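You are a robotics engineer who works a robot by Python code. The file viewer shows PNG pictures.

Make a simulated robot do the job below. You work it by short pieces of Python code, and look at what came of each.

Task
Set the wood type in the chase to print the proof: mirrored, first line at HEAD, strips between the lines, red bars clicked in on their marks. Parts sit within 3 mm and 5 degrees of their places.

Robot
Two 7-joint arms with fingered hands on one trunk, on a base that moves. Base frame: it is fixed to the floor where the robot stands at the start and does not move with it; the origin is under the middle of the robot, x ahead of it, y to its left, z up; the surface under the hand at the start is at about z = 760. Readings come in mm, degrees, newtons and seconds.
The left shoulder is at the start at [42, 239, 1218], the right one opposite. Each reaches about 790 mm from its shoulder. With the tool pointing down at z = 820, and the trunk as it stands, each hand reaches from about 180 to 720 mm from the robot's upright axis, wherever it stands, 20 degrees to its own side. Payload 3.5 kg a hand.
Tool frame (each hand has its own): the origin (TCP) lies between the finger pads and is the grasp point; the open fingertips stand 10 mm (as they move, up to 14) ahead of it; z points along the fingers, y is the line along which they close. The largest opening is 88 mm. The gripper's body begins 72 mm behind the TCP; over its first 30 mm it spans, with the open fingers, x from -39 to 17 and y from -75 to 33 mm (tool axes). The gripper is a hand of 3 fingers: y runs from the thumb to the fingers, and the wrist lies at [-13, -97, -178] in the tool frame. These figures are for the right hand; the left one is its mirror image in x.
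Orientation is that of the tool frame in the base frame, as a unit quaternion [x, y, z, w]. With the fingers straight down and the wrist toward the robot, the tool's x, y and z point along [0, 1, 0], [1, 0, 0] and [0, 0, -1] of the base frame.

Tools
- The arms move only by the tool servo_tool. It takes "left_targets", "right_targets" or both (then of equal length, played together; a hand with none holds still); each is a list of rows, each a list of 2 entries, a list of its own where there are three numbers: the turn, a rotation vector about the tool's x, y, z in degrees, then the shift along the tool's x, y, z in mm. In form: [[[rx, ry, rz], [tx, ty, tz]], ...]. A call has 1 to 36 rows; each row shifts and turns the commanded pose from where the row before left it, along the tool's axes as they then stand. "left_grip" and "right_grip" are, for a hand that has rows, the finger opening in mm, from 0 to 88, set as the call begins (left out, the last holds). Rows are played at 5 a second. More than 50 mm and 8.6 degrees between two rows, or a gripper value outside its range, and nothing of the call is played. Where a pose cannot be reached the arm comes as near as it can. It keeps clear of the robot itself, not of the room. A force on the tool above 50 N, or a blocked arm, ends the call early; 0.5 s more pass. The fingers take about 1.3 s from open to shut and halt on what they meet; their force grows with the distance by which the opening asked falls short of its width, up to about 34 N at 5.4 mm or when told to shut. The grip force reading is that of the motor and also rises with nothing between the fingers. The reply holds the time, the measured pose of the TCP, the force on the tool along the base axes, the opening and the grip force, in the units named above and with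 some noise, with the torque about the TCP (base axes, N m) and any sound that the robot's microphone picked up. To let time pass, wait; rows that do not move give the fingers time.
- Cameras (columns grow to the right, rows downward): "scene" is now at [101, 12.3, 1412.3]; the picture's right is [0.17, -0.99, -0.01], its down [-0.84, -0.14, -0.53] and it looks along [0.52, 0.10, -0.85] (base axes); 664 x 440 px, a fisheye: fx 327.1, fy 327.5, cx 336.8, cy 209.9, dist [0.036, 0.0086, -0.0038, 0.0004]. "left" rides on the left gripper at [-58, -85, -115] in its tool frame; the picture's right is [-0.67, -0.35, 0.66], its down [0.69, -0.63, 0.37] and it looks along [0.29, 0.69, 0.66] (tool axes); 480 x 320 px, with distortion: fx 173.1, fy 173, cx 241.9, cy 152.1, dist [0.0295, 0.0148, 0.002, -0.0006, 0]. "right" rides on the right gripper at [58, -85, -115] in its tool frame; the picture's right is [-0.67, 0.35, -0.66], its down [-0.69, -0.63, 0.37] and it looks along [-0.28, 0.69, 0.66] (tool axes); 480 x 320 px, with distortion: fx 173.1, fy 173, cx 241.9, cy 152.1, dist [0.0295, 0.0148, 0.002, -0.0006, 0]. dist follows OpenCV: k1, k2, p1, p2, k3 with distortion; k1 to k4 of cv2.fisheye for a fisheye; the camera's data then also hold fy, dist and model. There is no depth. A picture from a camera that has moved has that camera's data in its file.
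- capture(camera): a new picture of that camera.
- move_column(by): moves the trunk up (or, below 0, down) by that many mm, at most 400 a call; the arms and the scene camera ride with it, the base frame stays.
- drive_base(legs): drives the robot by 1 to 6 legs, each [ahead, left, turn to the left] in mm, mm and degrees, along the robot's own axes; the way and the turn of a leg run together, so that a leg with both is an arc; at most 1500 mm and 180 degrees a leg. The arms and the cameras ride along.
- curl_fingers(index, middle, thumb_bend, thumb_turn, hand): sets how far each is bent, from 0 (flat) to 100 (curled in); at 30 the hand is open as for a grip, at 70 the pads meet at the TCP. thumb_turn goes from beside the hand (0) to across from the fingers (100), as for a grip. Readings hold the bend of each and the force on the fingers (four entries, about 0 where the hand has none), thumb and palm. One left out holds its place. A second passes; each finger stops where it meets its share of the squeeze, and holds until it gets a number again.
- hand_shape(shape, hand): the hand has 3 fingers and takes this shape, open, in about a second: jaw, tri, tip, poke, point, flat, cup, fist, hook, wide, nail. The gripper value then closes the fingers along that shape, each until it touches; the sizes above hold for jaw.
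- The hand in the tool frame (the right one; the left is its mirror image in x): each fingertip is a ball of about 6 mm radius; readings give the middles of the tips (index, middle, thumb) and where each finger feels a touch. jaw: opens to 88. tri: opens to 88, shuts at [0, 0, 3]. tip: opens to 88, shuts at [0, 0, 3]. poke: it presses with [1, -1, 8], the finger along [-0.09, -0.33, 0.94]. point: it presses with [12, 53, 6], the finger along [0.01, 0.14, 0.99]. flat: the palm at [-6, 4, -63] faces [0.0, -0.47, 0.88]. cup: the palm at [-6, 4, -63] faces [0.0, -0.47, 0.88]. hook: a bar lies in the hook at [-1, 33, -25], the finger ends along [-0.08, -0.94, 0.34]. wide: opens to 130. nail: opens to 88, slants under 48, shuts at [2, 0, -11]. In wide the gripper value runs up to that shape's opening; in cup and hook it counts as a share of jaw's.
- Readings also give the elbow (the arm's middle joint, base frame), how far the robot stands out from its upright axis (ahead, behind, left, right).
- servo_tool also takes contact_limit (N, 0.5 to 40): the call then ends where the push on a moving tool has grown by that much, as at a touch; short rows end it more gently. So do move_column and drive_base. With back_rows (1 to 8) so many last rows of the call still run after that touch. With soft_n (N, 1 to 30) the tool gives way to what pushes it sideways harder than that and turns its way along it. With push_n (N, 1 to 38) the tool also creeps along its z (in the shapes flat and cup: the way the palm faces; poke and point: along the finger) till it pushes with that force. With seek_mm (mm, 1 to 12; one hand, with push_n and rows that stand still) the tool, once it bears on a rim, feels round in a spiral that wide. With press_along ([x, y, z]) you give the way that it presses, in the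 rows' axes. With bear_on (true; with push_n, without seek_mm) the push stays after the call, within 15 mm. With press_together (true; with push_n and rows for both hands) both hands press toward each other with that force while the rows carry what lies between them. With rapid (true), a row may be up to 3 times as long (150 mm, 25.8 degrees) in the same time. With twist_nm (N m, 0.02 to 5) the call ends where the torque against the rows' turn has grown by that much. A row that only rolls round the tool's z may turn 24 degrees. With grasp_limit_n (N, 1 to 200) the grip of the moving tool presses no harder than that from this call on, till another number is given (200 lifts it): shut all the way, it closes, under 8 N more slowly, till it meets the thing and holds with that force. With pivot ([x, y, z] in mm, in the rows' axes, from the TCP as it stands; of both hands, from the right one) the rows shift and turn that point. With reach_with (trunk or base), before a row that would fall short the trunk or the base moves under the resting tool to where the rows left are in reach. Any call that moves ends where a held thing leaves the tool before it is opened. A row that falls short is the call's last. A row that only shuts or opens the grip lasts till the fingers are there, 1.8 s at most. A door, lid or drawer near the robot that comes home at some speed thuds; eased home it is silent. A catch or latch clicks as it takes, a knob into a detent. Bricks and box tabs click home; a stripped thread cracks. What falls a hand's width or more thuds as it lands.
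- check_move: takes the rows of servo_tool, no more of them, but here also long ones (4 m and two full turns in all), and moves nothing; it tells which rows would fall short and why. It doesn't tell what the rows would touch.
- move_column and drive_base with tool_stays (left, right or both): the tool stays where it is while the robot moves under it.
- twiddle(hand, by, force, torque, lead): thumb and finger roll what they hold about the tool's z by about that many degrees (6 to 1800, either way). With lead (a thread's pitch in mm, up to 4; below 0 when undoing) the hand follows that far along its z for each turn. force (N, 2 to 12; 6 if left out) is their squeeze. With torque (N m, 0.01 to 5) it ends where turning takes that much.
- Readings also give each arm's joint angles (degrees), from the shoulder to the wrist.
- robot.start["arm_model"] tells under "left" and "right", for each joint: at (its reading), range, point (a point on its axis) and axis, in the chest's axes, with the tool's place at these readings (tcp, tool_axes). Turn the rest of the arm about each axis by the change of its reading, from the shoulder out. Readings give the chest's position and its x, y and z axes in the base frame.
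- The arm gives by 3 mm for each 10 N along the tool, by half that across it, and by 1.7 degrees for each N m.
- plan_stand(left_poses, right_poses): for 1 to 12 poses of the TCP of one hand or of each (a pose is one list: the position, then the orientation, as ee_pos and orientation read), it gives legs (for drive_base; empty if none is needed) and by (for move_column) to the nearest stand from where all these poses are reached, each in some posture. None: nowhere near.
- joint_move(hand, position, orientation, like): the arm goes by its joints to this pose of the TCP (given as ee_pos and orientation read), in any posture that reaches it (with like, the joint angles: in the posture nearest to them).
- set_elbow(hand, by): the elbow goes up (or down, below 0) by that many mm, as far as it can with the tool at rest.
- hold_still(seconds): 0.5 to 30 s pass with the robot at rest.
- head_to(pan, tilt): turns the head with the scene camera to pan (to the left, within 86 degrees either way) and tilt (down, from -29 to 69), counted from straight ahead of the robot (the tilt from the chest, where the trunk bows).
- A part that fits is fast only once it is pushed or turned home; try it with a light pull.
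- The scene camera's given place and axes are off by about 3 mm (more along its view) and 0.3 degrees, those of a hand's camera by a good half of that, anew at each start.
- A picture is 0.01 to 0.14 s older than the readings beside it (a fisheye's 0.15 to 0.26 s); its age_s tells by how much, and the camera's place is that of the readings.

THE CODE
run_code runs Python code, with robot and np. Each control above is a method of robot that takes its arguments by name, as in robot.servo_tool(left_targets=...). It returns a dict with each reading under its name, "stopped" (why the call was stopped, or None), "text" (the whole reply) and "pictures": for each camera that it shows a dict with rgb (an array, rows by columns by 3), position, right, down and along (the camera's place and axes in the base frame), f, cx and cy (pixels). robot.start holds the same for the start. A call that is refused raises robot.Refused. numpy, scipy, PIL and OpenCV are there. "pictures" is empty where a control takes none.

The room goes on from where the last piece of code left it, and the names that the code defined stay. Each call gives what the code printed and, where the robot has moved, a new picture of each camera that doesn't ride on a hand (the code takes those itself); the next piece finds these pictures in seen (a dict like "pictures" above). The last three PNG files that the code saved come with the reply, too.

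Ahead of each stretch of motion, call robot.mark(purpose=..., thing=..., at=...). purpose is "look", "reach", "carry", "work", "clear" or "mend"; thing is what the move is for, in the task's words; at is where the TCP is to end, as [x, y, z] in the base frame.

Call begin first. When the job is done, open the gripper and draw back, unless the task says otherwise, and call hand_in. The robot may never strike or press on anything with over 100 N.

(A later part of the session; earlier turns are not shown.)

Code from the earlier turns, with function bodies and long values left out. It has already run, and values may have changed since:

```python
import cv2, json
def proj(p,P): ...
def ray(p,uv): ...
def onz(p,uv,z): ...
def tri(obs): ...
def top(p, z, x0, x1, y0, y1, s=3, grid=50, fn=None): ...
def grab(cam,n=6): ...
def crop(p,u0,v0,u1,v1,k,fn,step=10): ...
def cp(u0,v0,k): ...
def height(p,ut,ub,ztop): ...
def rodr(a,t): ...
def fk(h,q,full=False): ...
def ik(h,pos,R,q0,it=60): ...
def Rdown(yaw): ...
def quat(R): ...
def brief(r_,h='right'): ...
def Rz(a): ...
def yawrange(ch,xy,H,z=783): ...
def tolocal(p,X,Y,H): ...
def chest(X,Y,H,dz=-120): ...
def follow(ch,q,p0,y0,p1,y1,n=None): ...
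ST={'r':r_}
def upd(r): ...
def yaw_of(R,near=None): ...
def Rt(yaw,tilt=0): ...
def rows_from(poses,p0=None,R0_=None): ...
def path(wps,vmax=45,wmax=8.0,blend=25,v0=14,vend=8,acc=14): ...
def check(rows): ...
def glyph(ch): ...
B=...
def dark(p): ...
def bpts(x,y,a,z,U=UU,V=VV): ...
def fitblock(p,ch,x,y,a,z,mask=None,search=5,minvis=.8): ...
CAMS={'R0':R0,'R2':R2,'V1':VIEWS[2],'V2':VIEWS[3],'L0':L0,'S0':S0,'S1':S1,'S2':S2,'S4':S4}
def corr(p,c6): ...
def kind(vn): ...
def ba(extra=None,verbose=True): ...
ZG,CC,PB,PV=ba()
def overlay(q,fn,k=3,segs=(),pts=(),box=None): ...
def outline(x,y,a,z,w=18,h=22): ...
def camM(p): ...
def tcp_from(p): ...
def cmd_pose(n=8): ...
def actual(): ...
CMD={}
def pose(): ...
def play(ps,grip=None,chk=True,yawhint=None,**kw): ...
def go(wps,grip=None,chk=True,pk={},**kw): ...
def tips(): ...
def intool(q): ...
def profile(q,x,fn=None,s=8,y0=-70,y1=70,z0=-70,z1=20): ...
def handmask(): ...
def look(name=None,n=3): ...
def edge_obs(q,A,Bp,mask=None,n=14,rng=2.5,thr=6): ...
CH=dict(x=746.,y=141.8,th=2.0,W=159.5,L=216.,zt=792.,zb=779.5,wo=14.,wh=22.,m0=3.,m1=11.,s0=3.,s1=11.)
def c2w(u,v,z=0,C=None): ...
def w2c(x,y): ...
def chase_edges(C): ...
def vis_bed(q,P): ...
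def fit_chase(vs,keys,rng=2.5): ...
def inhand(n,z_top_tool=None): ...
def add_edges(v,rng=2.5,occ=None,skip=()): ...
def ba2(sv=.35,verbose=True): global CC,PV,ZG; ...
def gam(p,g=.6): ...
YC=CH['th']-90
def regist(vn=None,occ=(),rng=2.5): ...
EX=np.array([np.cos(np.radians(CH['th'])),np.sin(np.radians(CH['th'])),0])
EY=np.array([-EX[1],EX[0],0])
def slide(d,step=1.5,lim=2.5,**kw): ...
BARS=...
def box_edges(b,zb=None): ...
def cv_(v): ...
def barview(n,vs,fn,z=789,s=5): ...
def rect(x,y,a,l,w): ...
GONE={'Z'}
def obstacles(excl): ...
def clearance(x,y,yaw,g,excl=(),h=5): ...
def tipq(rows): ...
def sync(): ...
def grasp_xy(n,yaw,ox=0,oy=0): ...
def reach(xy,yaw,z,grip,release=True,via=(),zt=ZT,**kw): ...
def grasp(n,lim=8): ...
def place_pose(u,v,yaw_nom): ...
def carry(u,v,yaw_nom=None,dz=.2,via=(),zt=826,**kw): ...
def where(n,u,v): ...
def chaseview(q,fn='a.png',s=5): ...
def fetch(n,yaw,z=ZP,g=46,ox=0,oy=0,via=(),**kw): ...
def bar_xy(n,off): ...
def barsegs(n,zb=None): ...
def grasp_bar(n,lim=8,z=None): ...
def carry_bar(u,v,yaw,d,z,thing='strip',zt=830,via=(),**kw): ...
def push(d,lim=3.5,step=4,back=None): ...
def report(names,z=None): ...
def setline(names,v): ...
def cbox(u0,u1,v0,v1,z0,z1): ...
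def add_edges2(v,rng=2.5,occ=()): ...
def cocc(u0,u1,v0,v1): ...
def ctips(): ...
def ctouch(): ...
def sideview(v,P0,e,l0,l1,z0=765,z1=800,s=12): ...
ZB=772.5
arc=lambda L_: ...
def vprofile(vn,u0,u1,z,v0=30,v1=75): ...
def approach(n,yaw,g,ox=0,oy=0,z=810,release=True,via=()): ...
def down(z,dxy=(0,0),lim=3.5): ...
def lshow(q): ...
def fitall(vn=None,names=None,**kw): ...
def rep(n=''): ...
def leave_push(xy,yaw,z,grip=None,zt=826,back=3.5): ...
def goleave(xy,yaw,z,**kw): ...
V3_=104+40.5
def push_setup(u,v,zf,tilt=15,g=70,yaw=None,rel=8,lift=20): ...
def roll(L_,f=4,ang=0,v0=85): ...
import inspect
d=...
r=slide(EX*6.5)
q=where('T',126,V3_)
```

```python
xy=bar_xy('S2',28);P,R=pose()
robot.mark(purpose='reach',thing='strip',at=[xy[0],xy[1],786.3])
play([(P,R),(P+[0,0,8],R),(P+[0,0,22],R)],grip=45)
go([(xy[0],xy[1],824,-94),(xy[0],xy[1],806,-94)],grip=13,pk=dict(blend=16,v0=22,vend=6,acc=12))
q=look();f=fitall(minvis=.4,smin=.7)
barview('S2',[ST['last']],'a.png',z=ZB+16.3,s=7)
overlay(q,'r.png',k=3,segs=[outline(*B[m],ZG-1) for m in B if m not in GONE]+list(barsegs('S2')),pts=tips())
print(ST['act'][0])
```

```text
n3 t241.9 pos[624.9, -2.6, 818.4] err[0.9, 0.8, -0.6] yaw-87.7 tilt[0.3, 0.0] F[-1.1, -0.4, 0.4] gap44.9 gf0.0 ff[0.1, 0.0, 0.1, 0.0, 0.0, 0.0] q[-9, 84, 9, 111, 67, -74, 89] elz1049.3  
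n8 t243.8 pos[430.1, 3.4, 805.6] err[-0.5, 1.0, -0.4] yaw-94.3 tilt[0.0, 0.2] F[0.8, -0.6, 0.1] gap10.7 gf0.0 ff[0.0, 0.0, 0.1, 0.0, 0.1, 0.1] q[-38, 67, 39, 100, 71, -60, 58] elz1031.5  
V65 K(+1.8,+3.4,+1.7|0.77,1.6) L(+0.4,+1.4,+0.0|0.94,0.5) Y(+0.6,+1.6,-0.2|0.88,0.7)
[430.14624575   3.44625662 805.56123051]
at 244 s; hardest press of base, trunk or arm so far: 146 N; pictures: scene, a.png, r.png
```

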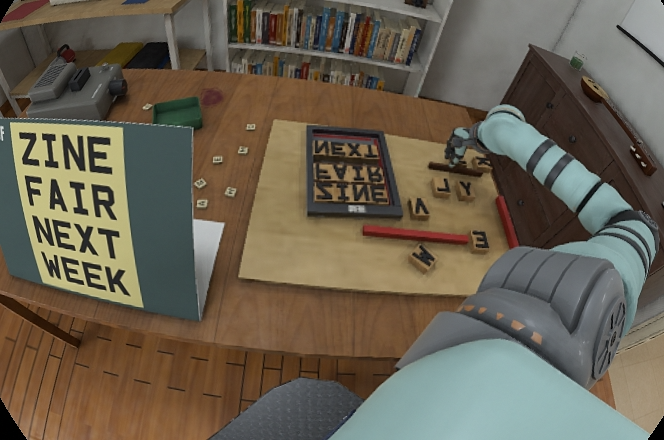

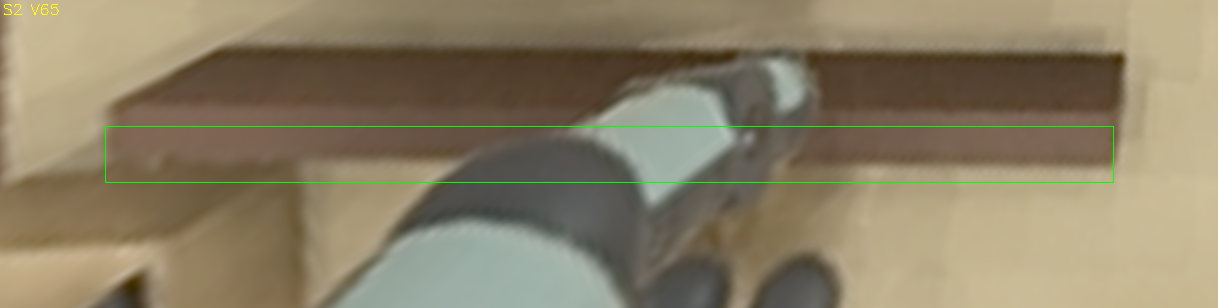

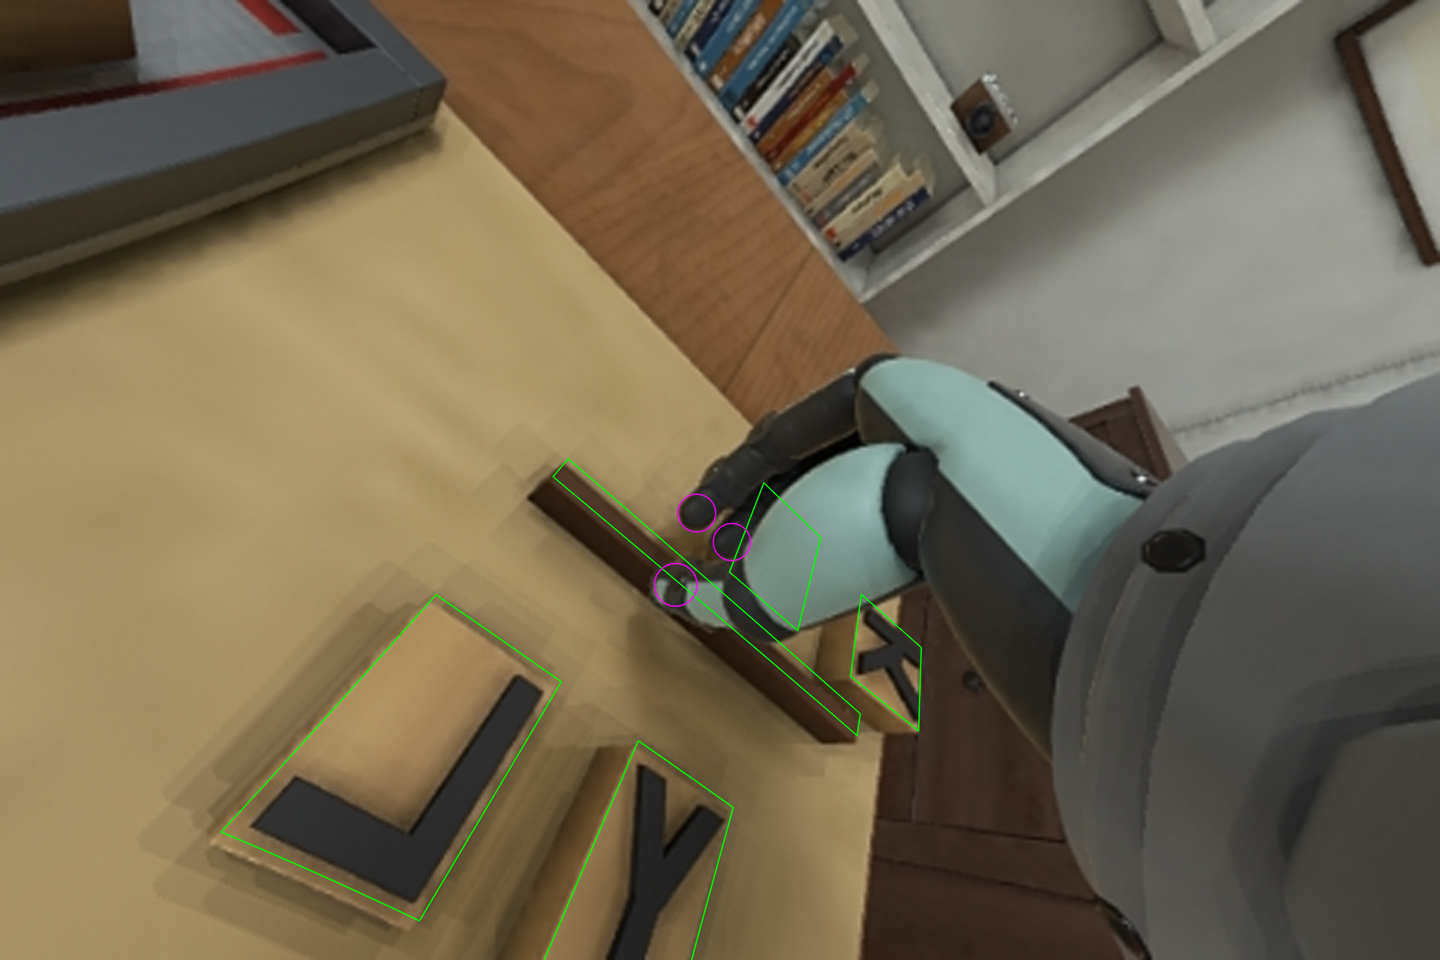

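```python
BARS['S2'].update(x=403.2,y=6.6,a=-3.5)
r=down(786.8,(0.2,1.3))
if r['stopped'] is None:
    grasp_bar('S2');print(ST['act'][0],yaw_of(ST['act'][1]))
```

```text
n5 t245.3 pos[431.1, 5.5, 785.7] err[0.3, 1.8, -1.1] yaw-94.2 tilt[0.2, -0.0] F[-0.8, -0.1, 0.5] gap10.7 gf0.0 ff[0.0, 0.0, 0.0, 0.0, 0.1, 0.0] q[-36, 66, 35, 99, 68, -59, 58] elz1019.7  
n1 t246.6 pos[431.1, 5.5, 785.9] err[0.2, 1.7, -0.9] yaw-94.2 tilt[0.1, -0.0] F[-0.3, -0.1, 0.1] gap5.7 gf7.9 ff[4.5, 2.6, 0.0, 0.0, 7.1, 0.0] q[-36, 66, 35, 99, 68, -59, 58] elz1019.7  ['right_mean force: [-0.33, 0.08, 0.28]', 'right_touch: [[5.4, 4.3, 3.4], [-8.7, 4.7, 2.5], [0.5, -3.5, 2.2]]']
[[5.8, 7.9, 3.4], [-9.3, 9.9, 3.1], [0.4, -8.3, 2.1]]
[431.11058734   5.45306351 785.91763863] -94.19920614679643
at 247 s; hardest press of base, trunk or arm so far: 146 N; pictures: scene, a.png
```

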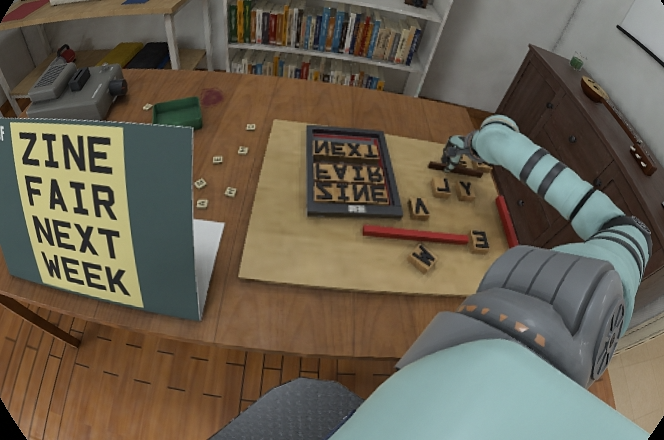

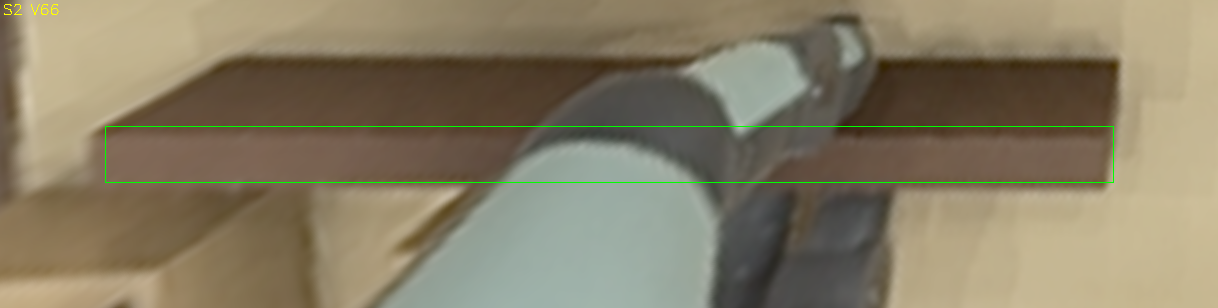

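```python
dS=np.array([-28.85,1.6])
T_=c2w(74,191.5)[:2]-Rdown(-89)[:2,:2]@dS
r=carry_bar(74,191.5,-89,dS,813,zt=826)
robot.mark(purpose='carry',thing='strip',at=[T_[0],T_[1],792.9])
q=look();c=c2w(74,191.5);BARS['S2'].update(x=c[0],y=c[1],a=CH['th'])
barview('S2',[ST['last']],'a.png',z=ZB+16.3+ST['act'][0][2]-785.9,s=7);report(['N2','E1','X','A','I2']);print(ST['act'][0],yaw_of(ST['act'][1]),ST['r']['right_fingertips'])
crop(gam(q),130,60,330,260,5,'r.png')
```

```text
n12 t249.5 pos[704.5, -47.2, 813.4] err[-1.3, 0.1, 0.4] yaw-89.2 tilt[0.0, 0.1] F[-0.2, 0.6, -0.8] gap5.5 gf8.1 ff[4.4, 2.4, 0.1, 0.0, 6.9, 0.0] q[24, 76, -15, 99, 66, -85, 92] elz1010.4  ['right_touch: [[4.9, 4.2, 2.8], [-9.2, 4.5, 2.7], [0.0, -4.0, 1.3]]']
 N2[ 19.7 145.4]a-0.9 E1[ 55.6 144.1]a-0.1 X[ 91.2 144. ]a0.1
[704.49889851 -47.17928704 813.38167294] -89.21495097437253 [[5.8, 7.9, 3.4], [-9.3, 9.9, 3.1], [0.4, -8.3, 2.1]]
at 249 s; hardest press of base, trunk or arm so far: 146 N; pictures: scene, a.png, r.png
```

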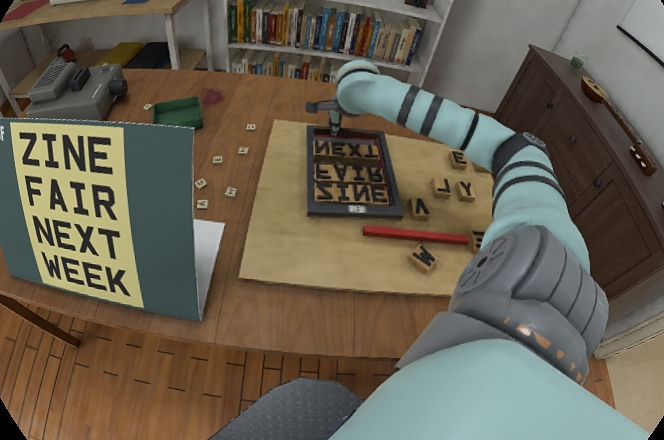

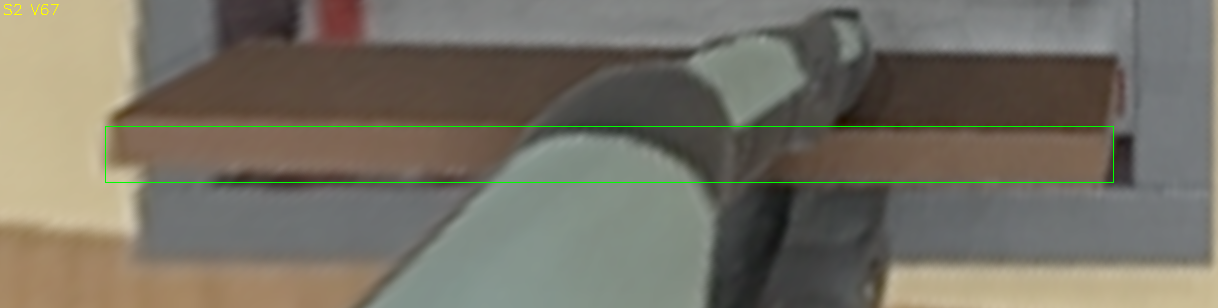

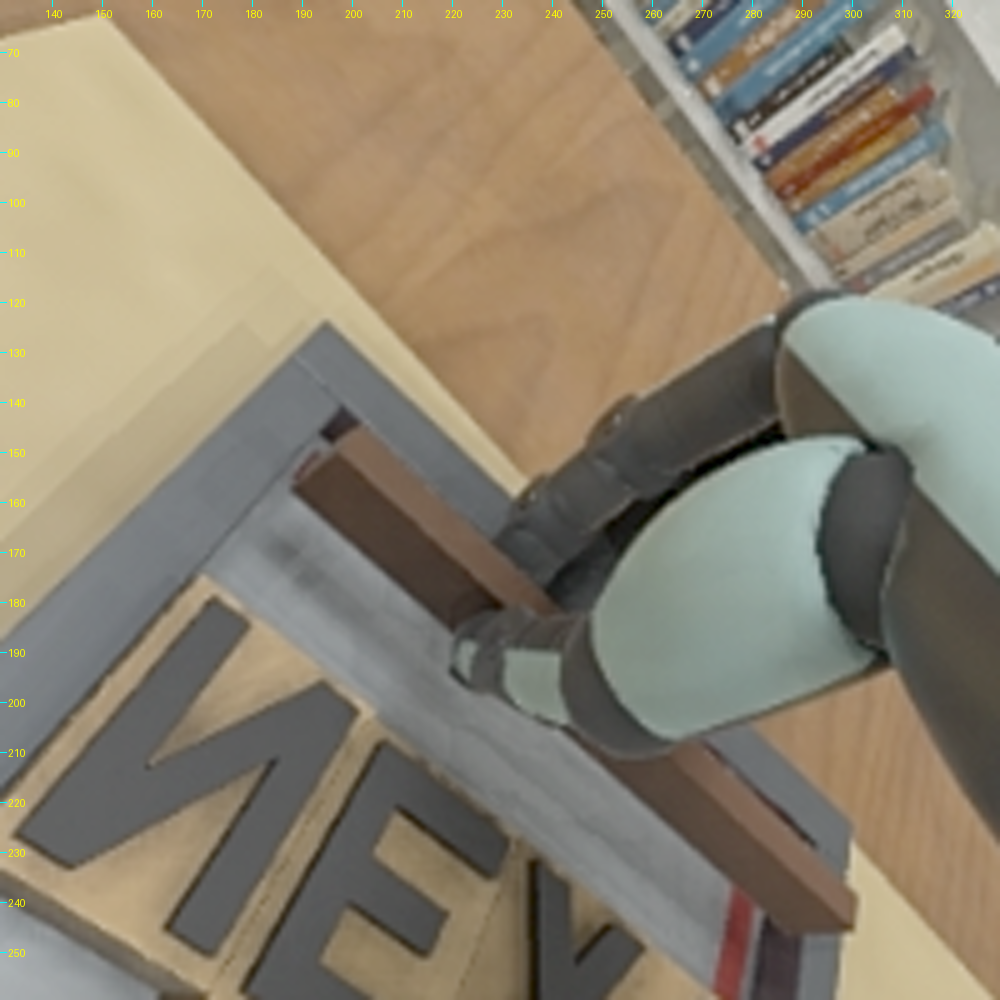

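```python
P,R=pose();T1=P-EX*1.2
r=go([(T1[0],T1[1],P[2]-6,-88.3),(T1[0],T1[1],792.7,-88.3)],pk=dict(vmax=5,v0=5,vend=2.5,acc=1,blend=2),contact_limit=3)
if r['stopped'] is None:
    r=slide(EX*4.5,step=1.5,lim=2)
q=look();barview('S2',[ST['last']],'a.png',z=795.3,s=7);report(['N2','E1','X']);print(ST['act'][0],ctips());crop(gam(q),130,60,330,260,5,'r.png')
```

```text
n5 t250.8 pos[704.6, -46.9, 793.0] err[0.0, 0.5, 0.3] yaw-88.6 tilt[0.2, 0.1] F[0.0, 0.3, -0.4] gap5.5 gf8.2 ff[4.5, 2.5, 0.0, 0.0, 6.8, 0.0] q[23, 74, -16, 98, 64, -82, 91] elz997.9  ['right_touch: [[5.8, 4.1, 2.9], [-9.2, 3.6, 2.7], [1.0, -4.6, 2.7]]']
n3 t252.2 pos[707.6, -47.9, 794.3] err[0.3, -0.9, 1.4] yaw-88.6 tilt[-0.0, 0.2] F[-2.4, 0.1, 0.6] gap5.4 gf8.3 ff[4.6, 3.3, 0.0, 0.0, 7.0, 0.0] q[24, 74, -16, 98, 63, -83, 91] elz998.3 STOP:stopped in row 3 (right hand): the force on the tool changed by as muc ['right_touch: [[5.5, 3.9, 3.5], [-9.4, 4.1, 2.8], [1.6, -4.4, 1.7]]']
 N2[ 18.5 146.1]a-0.8 E1[ 54.8 144.9]a0.1 X[ 90.2 144.9]a0.2
[707.55776233 -47.88147826 794.29129593] [[37.9, 198.0, 789.5], [52.9, 197.4, 789.6], [42.5, 182.4, 790.3]]
at 252 s; hardest press of base, trunk or arm so far: 146 N; pictures: scene, a.png, r.png
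```

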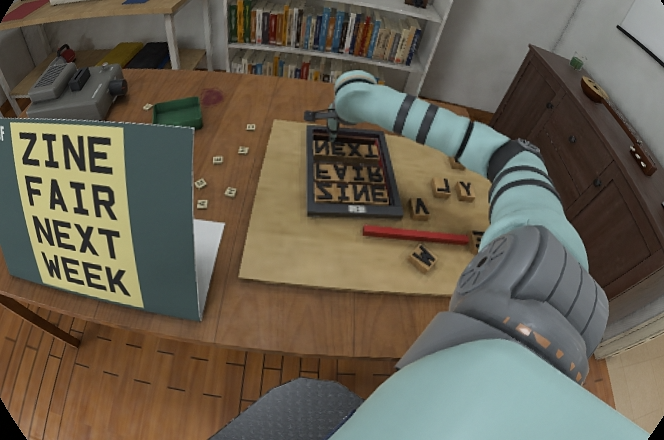

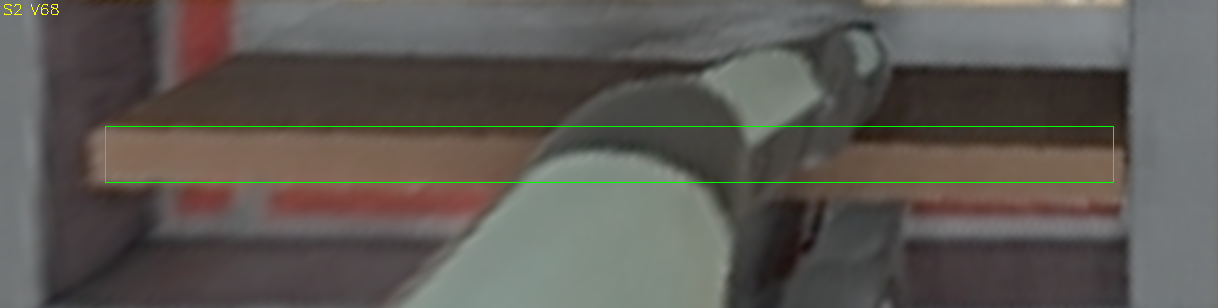

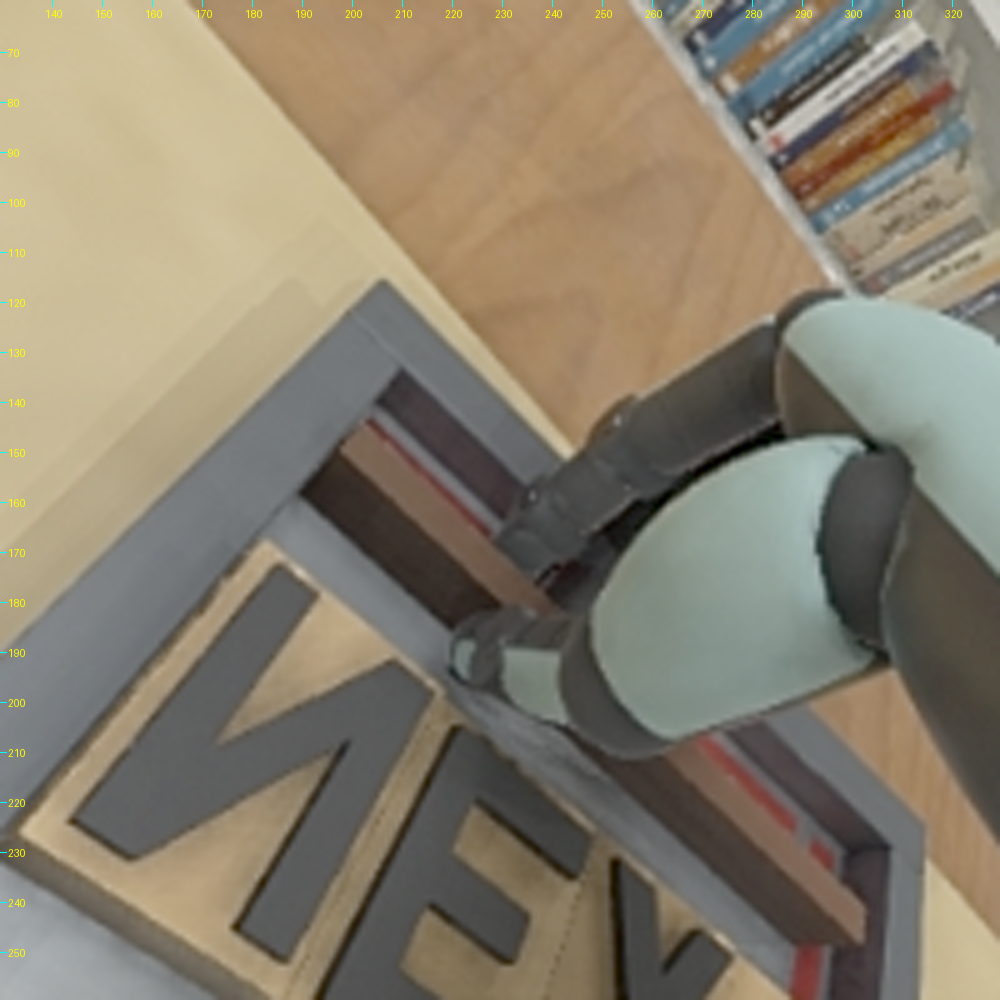

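```python
robot.mark(purpose='carry',thing='strip',at=(CMD['p']+[0,0,-2]).tolist())
r=slide(np.array([0,0,-3.])-EX*.6,step=1,lim=1.5)
R1=Rt(YC,14);Ft=np.array([-2,50,2.6])
TT=lambda v,z,u=72:c2w(u,v,z)-R1@Ft
robot.mark(purpose='reach',thing='strip',at=TT(202,785.5).tolist())
P,R=pose()
play([(P,R),(P+[0,0,4],R),(P+[0,0,11],R),(P+[0,0,20],R)],grip=9)
a_,b_=TT(208.5,814),TT(208,800)
ps,Q=path([(*a_,YC,14),(*b_,YC,14)],vmax=22,wmax=4,v0=14,vend=5,acc=6,blend=5)
play(ps,88,True,YC)
q=look();print(ctips(),ST['act'][0]-CMD['p']);report(['N2','E1','X','T','A','I2']);chaseview(q);print(vprofile(ST['last'],30,38,795.3,175,225),vprofile(ST['last'],8,16,795.3,175,225))
crop(gam(q),170,70,310,210,7,'r.png')
```

```text
n4 t253.2 pos[706.9, -47.9, 792.4] err[-0.6, -0.9, -0.8] yaw-88.6 tilt[0.1, 0.1] F[-0.6, 0.8, 0.1] gap5.4 gf8.0 ff[4.5, 3.5, 0.0, 0.0, 7.4, 0.0] q[24, 74, -16, 98, 63, -82, 91] elz998.0 STOP:stopped in row 3 (right hand): the force on the tool changed by as muc ['right_touch: [[4.6, 3.8, 3.1], [-8.9, 4.0, 2.7], [1.2, -3.9, 2.1]]']
n4 t254.4 pos[708.5, -47.6, 811.6] err[0.9, -0.7, -1.6] yaw-88.6 tilt[-0.0, 0.3] F[0.3, -0.2, 0.2] gap7.4 gf0.1 ff[0.2, 0.2, 0.0, 0.0, 0.3, 0.0] q[24, 76, -15, 99, 66, -85, 91] elz1008.0  
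n6 t256.1 pos[680.0, -18.5, 815.4] err[0.0, -0.6, 0.7] yaw-88.2 tilt[14.4, -0.0] F[0.5, -0.5, -0.3] gap81.6 gf0.1 ff[0.1, 0.0, 0.1, 0.1, 0.0, 0.0] q[22, 81, -13, 96, 87, -89, 85] elz1029.9  
[[64.4, 204.3, 800.8], [78.7, 206.5, 799.0], [69.8, 110.1, 826.2]] [ 0.04096582 -0.56352363  0.74245835]
 N2[ 18.4 145.4]a-0.6 E1[ 54.4 144.2]a0.0 T[125.5 143.6]a-0.6 A[54.5 73.9]a0.1 I2[90.4 73.8]a-0.5
[(np.float64(176.6), 55), (np.float64(184.0), 31), (np.float64(191.7), 31), (np.float64(194.6), 36), (np.float64(202.6), 30), (np.float64(205.4), 45), (np.float64(213.4), 30)] [(np.float64(176.7), 69), (np.float64(184.0), 40), (np.float64(191.8), 31), (np.float64(194.7), 42), (np.float64(202.5), 35), (np.float64(205.5), 48), (np.float64(213.5), 35)]
at 256 s; hardest press of base, trunk or arm so far: 146 N; pictures: scene, a.png, r.png
```

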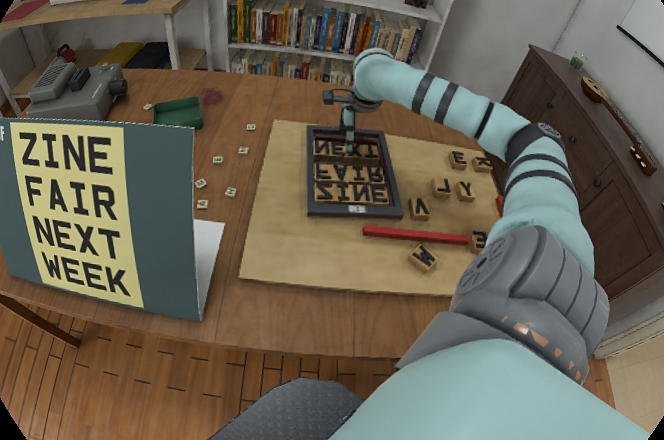

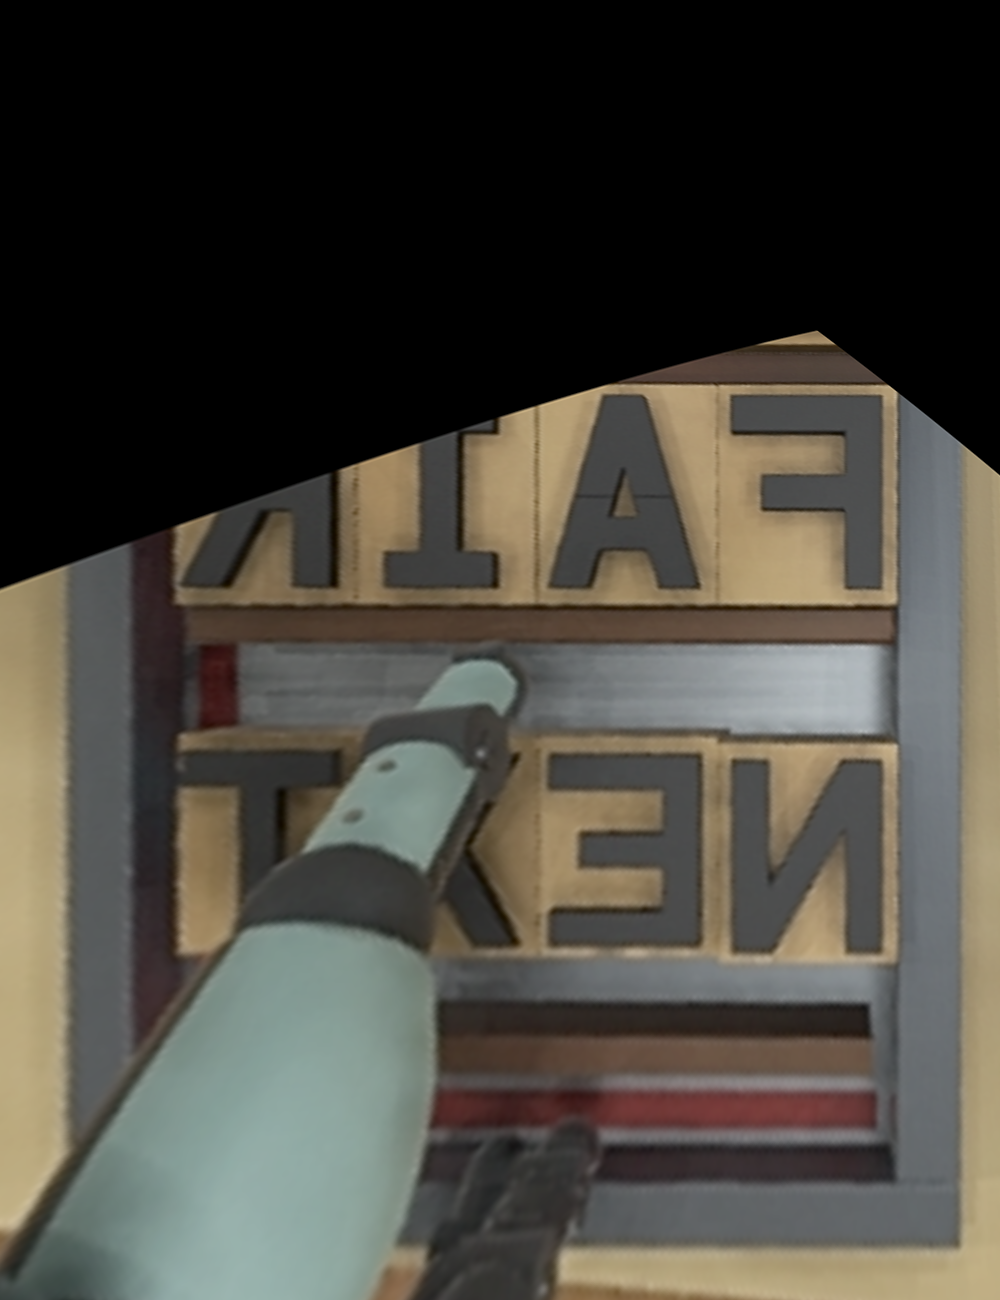

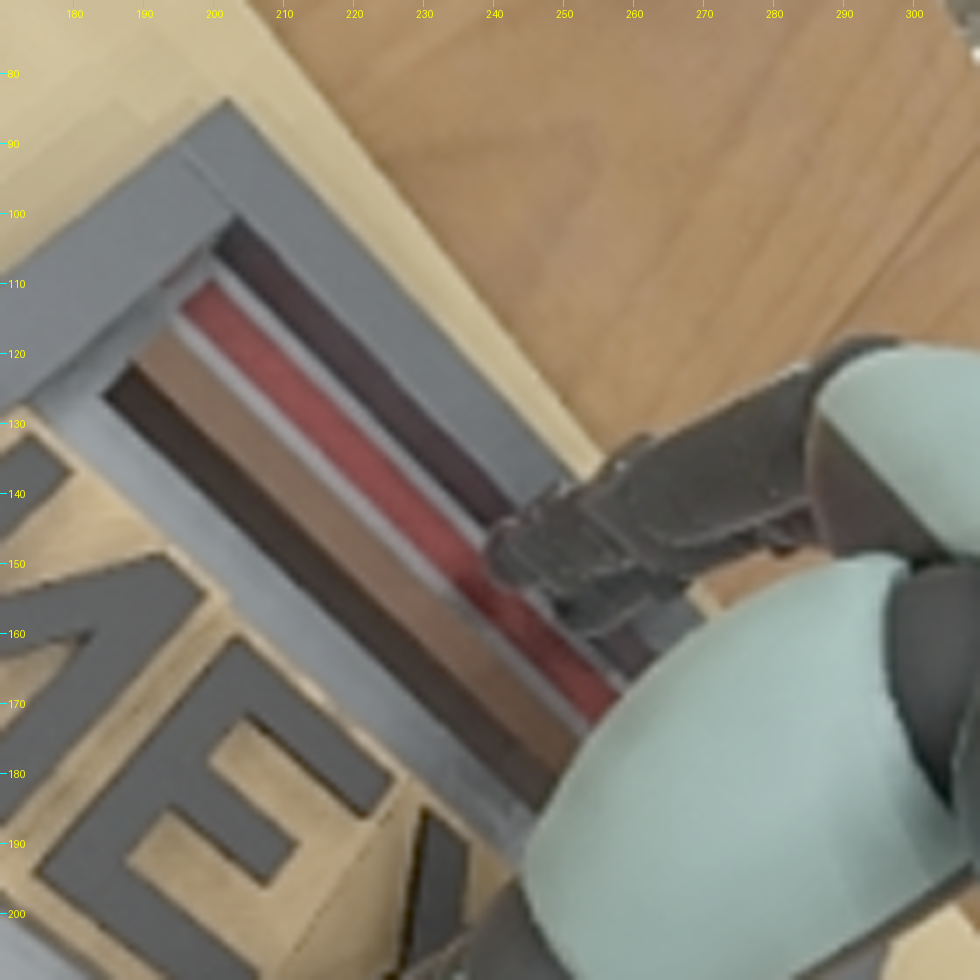

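```python
r=robot.capture(camera='right');print(r.get('right_fingertips'),r.get('right_finger_gap'))
robot.mark(purpose='reach',thing='strip',at=TT(200,785,76).tolist())
ps=[(TT(v,z,u),R1) for v,z,u in [(206,796.5,73),(204.2,793,74.5),(202.6,790,76),(201.6,788,76.5),(201,786.7,76.5),(200.5,785.4,76.5),(200.2,784.1,76.5),(200,782.8,76.5)]]
r=play(ps,None,True,YC,contact_limit=2)
q=look();print(ctips(),ctouch(),ST['act'][0]-CMD['p']);print(vprofile(ST['last'],30,38,795.3,175,225));crop(gam(q),170,70,310,210,7,'r.png')
```

```text
None None
n8 t260.3 pos[675.2, -11.2, 802.1] err[-0.3, -0.0, 0.8] yaw-88.1 tilt[14.3, 0.1] F[-0.7, 0.4, 0.1] gap81.6 gf0.0 ff[0.0, 0.2, 0.1, 0.0, 0.1, 0.1] q[19, 81, -13, 98, 85, -86, 85] elz1029.5 STOP:stopped in row 7 (right hand): the force on the tool changed by as muc 
[[70.0, 199.5, 787.4], [83.3, 199.8, 785.6], [74.1, 103.2, 812.8]] [] [-0.28005623 -0.03100328  0.83906532]
[(np.float64(184.1), 34), (np.float64(191.7), 25), (np.float64(193.3), 28), (np.float64(201.1), 27), (np.float64(204.0), 41), (np.float64(213.5), 31)]
at 261 s; hardest press of base, trunk or arm so far: 146 N; pictures: scene, r.png
```

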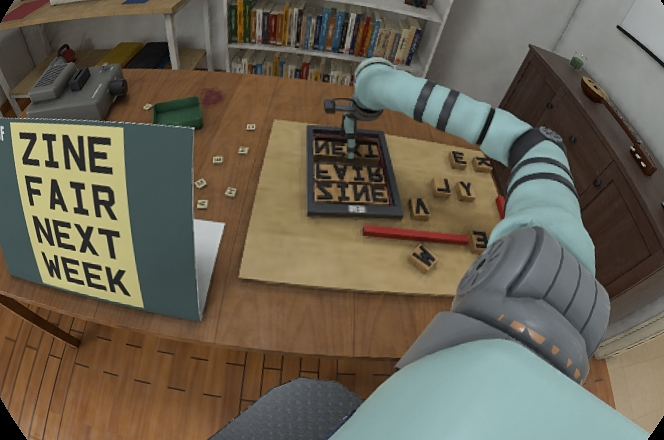

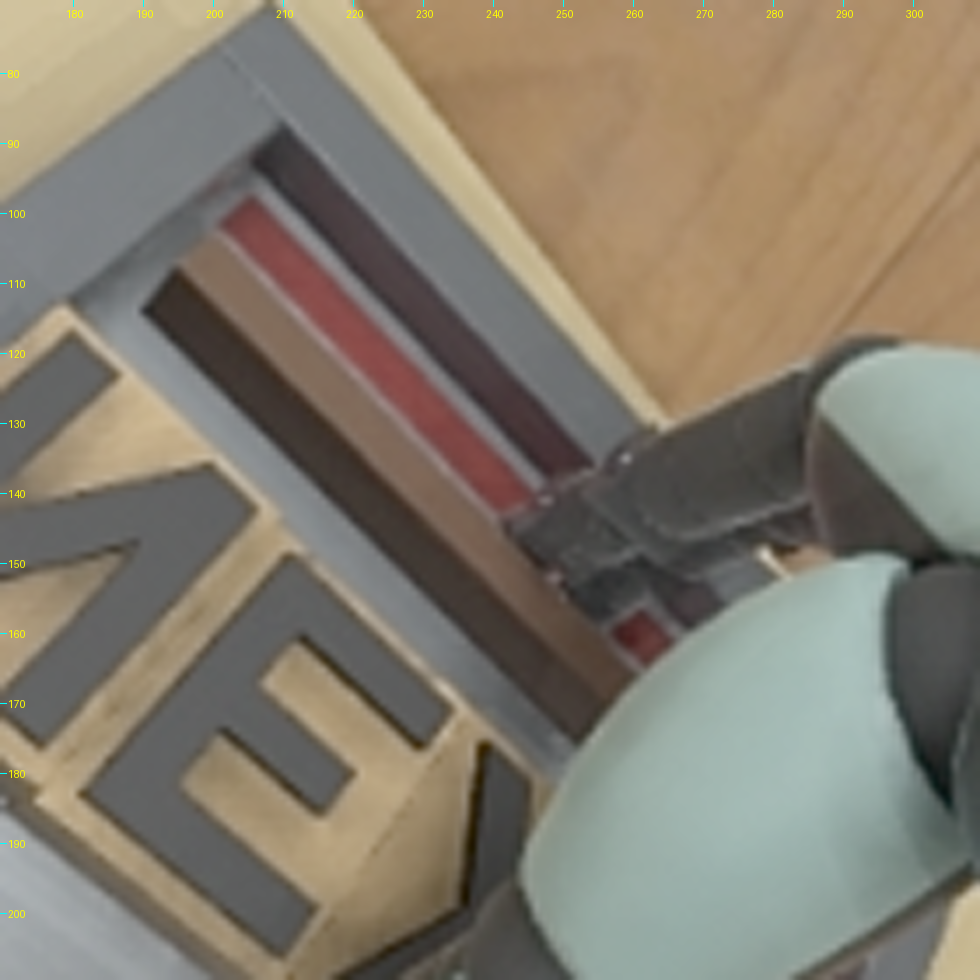

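```python
P,R=pose()
S=[(2.5,.3),(5.5,1.4),(8.5,2.5),(11.5,3.6),(14.5,4.7),(17.5,5.6),(20.5,6),(24,6),(27.5,6),(31,6),(33.5,6),(36,6),(38,6),(40,6),(41.5,6)]
robot.mark(purpose='work',thing='strip',at=(P+EY*38+EX*6).tolist())
r=play([(P+EY*a_+EX*b_+[0,0,.3*min(1,a_/10)],R) for a_,b_ in S],contact_limit=3.5)
setline(['N2','E1','X','T'],126)
q=look();print(ctips(),ctouch());report(['N2','E1','X','T','F','A','I2']);chaseview(q);print(vprofile(ST['last'],30,38,798,135,185))
```

```text
n15 t264.4 pos[680.5, 21.0, 803.2] err[0.7, -1.9, 1.0] yaw-88.1 tilt[13.9, 0.1] F[-0.2, -3.7, 1.1] gap82.6 gf0.0 ff[1.8, 2.1, 0.0, 0.0, 0.0, 0.0] q[14, 84, -11, 106, 84, -86, 92] elz1044.3 STOP:stopped in row 14 (right hand): the force on the tool changed by as mu ['right_touch: [[4.4, 48.3, 6.3], [-8.7, 47.9, 5.9], -]']
[[63.4, 167.2, 787.8], [77.3, 168.0, 787.2], [68.5, 69.4, 813.7]] [[64.3, 164.7, 784.4], [77.4, 164.4, 784.9], None]
 N2[ 18.6 126.4]a-0.3 E1[ 54.6 126.4]a-0.3 F[18.1 74.5]a0.0 A[54.  74.4]a-0.4 I2[90.6 74.5]a-0.5
[(np.float64(148.8), 59), (np.float64(157.6), 45)]
at 264 s; hardest press of base, trunk or arm so far: 146 N; pictures: scene, a.png
```

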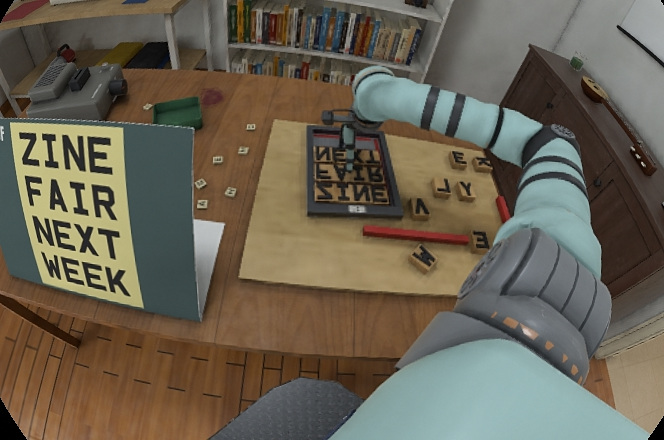

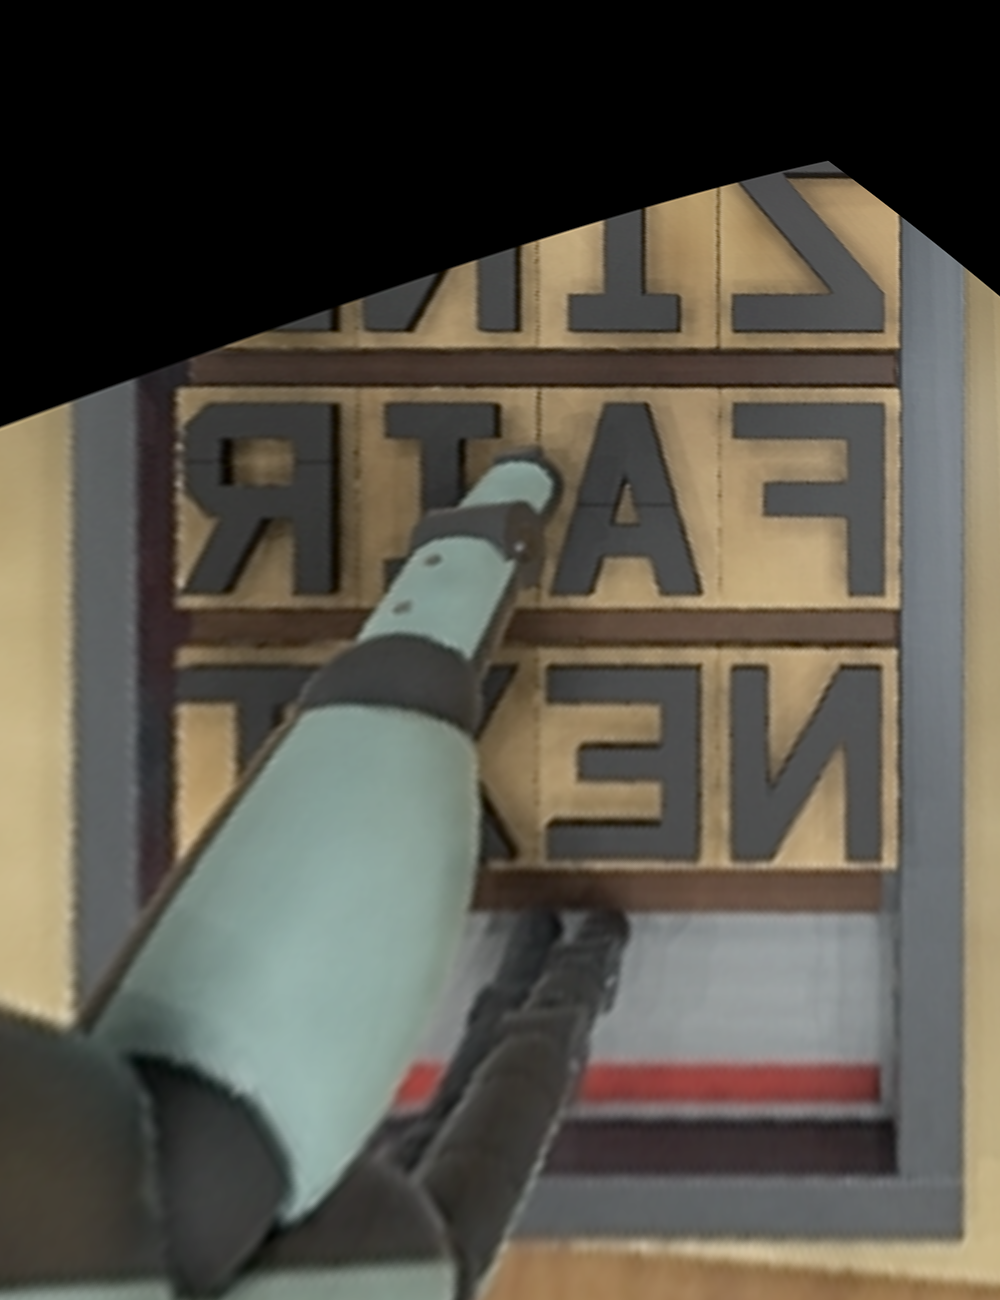

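```python
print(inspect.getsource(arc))
import linecache
fn_=arc.__code__.co_filename;print(fn_,roll.__code__.co_filename)
ks=[k for k in linecache.cache if k.startswith(fn_[:5])]
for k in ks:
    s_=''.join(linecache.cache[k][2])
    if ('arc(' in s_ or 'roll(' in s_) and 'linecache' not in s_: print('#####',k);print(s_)
crop(gam(q),170,70,310,210,7,'r.png')
```

```text
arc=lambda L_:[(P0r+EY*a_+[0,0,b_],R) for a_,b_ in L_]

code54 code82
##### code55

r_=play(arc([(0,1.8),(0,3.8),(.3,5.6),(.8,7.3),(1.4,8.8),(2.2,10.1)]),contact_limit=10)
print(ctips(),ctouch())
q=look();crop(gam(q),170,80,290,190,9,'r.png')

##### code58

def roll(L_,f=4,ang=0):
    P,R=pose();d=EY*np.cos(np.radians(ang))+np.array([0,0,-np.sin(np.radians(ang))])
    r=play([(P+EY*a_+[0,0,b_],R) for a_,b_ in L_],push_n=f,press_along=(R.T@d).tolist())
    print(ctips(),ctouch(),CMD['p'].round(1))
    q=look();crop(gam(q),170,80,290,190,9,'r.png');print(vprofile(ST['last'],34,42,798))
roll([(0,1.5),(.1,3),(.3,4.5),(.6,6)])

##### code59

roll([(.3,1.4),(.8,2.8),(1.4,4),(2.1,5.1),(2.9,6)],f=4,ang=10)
at 264 s; hardest press of base, trunk or arm so far: 146 N; pictures: r.png
```

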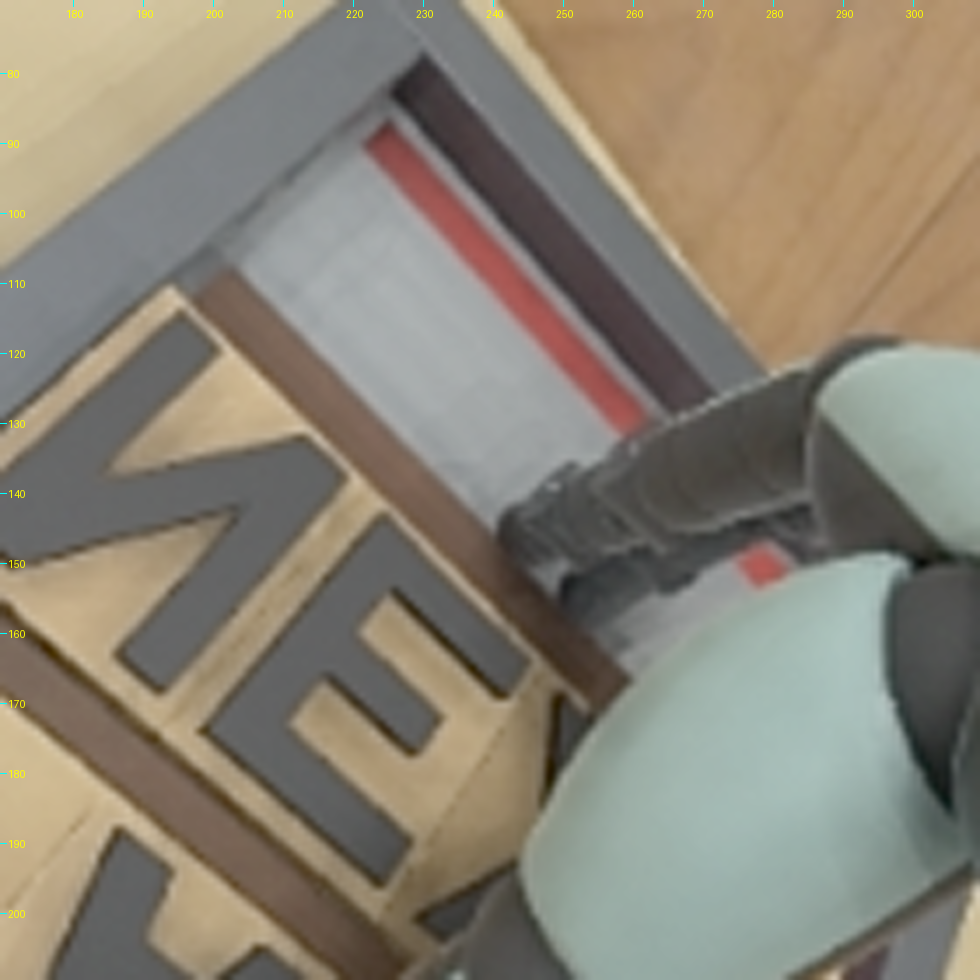

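```python
def uprofile(vn,v0,v1,z,u0=-10,u1=20,th=10):
    q=cv_(vn);V,U=np.meshgrid(np.arange(v0,v1,.25),np.arange(u0,u1,.1))
    P=c2w(0,0,z)-U[...,None]*EX-V[...,None]*EY;uv=proj(q,P).astype(np.float32)
    I=cv2.remap(q['rgb'].astype(np.float32),uv[...,0],uv[...,1],cv2.INTER_CUBIC).mean(1)
    g=np.linalg.norm(I[6:]-I[:-6],axis=1);vs=U[3:-3,0]
    return [(float(round(vs[i],1)),int(g[i])) for i in range(1,len(g)-1) if g[i]>g[i-1] and g[i]>=g[i+1] and g[i]>th and g[i]==g[max(0,i-12):i+12].max()]
vn=ST['last'];print(w2c(*CAMS[vn]['position'][:2]),CAMS[vn]['position'][2])
print('strip3 flat',uprofile(vn,157,163,787))
print('strip2',uprofile(vn,98,103,795.3));print('strip1',uprofile(vn,46,51,795.3))
print('N',uprofile(vn,144,147.5,798),uprofile(vn,105,107,798));print('wall top',uprofile(vn,175,190,791.8),'bed',uprofile(vn,175,190,779,th=4))
for vn in ['V69','V70']: print(vn,uprofile(vn,185,191,795.3))
```

```text
[10.20209678 66.49083587] 935.2999999999998
strip3 flat [(-1.4, 27), (2.9, 12)]
strip2 [(-0.7, 63)]
strip1 [(-0.7, 73), (1.1, 24)]
N [(0.5, 79), (3.4, 93), (11.0, 80)] [(0.4, 106), (7.1, 13), (10.0, 12), (11.7, 10), (14.8, 14)]
wall top [(-0.9, 17), (0.8, 22), (3.9, 13)] bed [(-2.1, 17), (-0.1, 18), (3.3, 13), (12.5, 6)]
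V69 [(-0.1, 31)]
V70 [(0.4, 27), (5.6, 10)]
at 264 s; hardest press of base, trunk or arm so far: 146 N; pictures: none, as the robot has not moved
```

```python
def roll3(L_,f=4,ang=0):
    P,R=pose();d=EY*np.cos(np.radians(ang))+np.array([0,0,-np.sin(np.radians(ang))])
    r=play([(P+EY*a_+[0,0,b_]+EX*c_,R) for a_,b_,c_ in L_],push_n=f,press_along=(R.T@d).tolist())
    print(ctips(),ctouch(),CMD['p'].round(1))
    q=look();crop(gam(q),170,80,290,190,9,'r.png');print(vprofile(ST['last'],30,38,798,137,172))
robot.mark(purpose='mend',thing='strip',at=(CMD['p']+EX*3+EY*3.5+[0,0,10.5]).tolist())
roll3([(0,-.6,1.3),(0,-1.1,2.6),(0,-1.1,3.4),(0,.4,3.2),(.1,1.9,3),(.3,3.4,3),(.6,4.7,3),(1,6.1,3),(1.5,7.5,3),(2.1,8.7,3),(2.8,9.8,3),(3.5,10.6,3)],ang=5)
```

```text
n12 t267.1 pos[682.2, 28.5, 812.1] err[-0.3, 0.2, 0.0] yaw-88.2 tilt[14.1, -0.0] F[0.5, 0.0, 1.0] gap81.4 gf0.0 ff[0.0, 0.0, 0.0, 0.1, 0.1, 0.0] q[14, 86, -11, 108, 86, -87, 94] elz1052.7  
[[61.4, 157.2, 798.5], [74.7, 161.4, 796.9], [65.7, 64.0, 823.6]] [] [682.5  28.3 812. ]
[(np.float64(145.8), 40), (np.float64(147.4), 58), (np.float64(156.3), 40)]
at 268 s; hardest press of base, trunk or arm so far: 146 N; pictures: scene, r.png
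```

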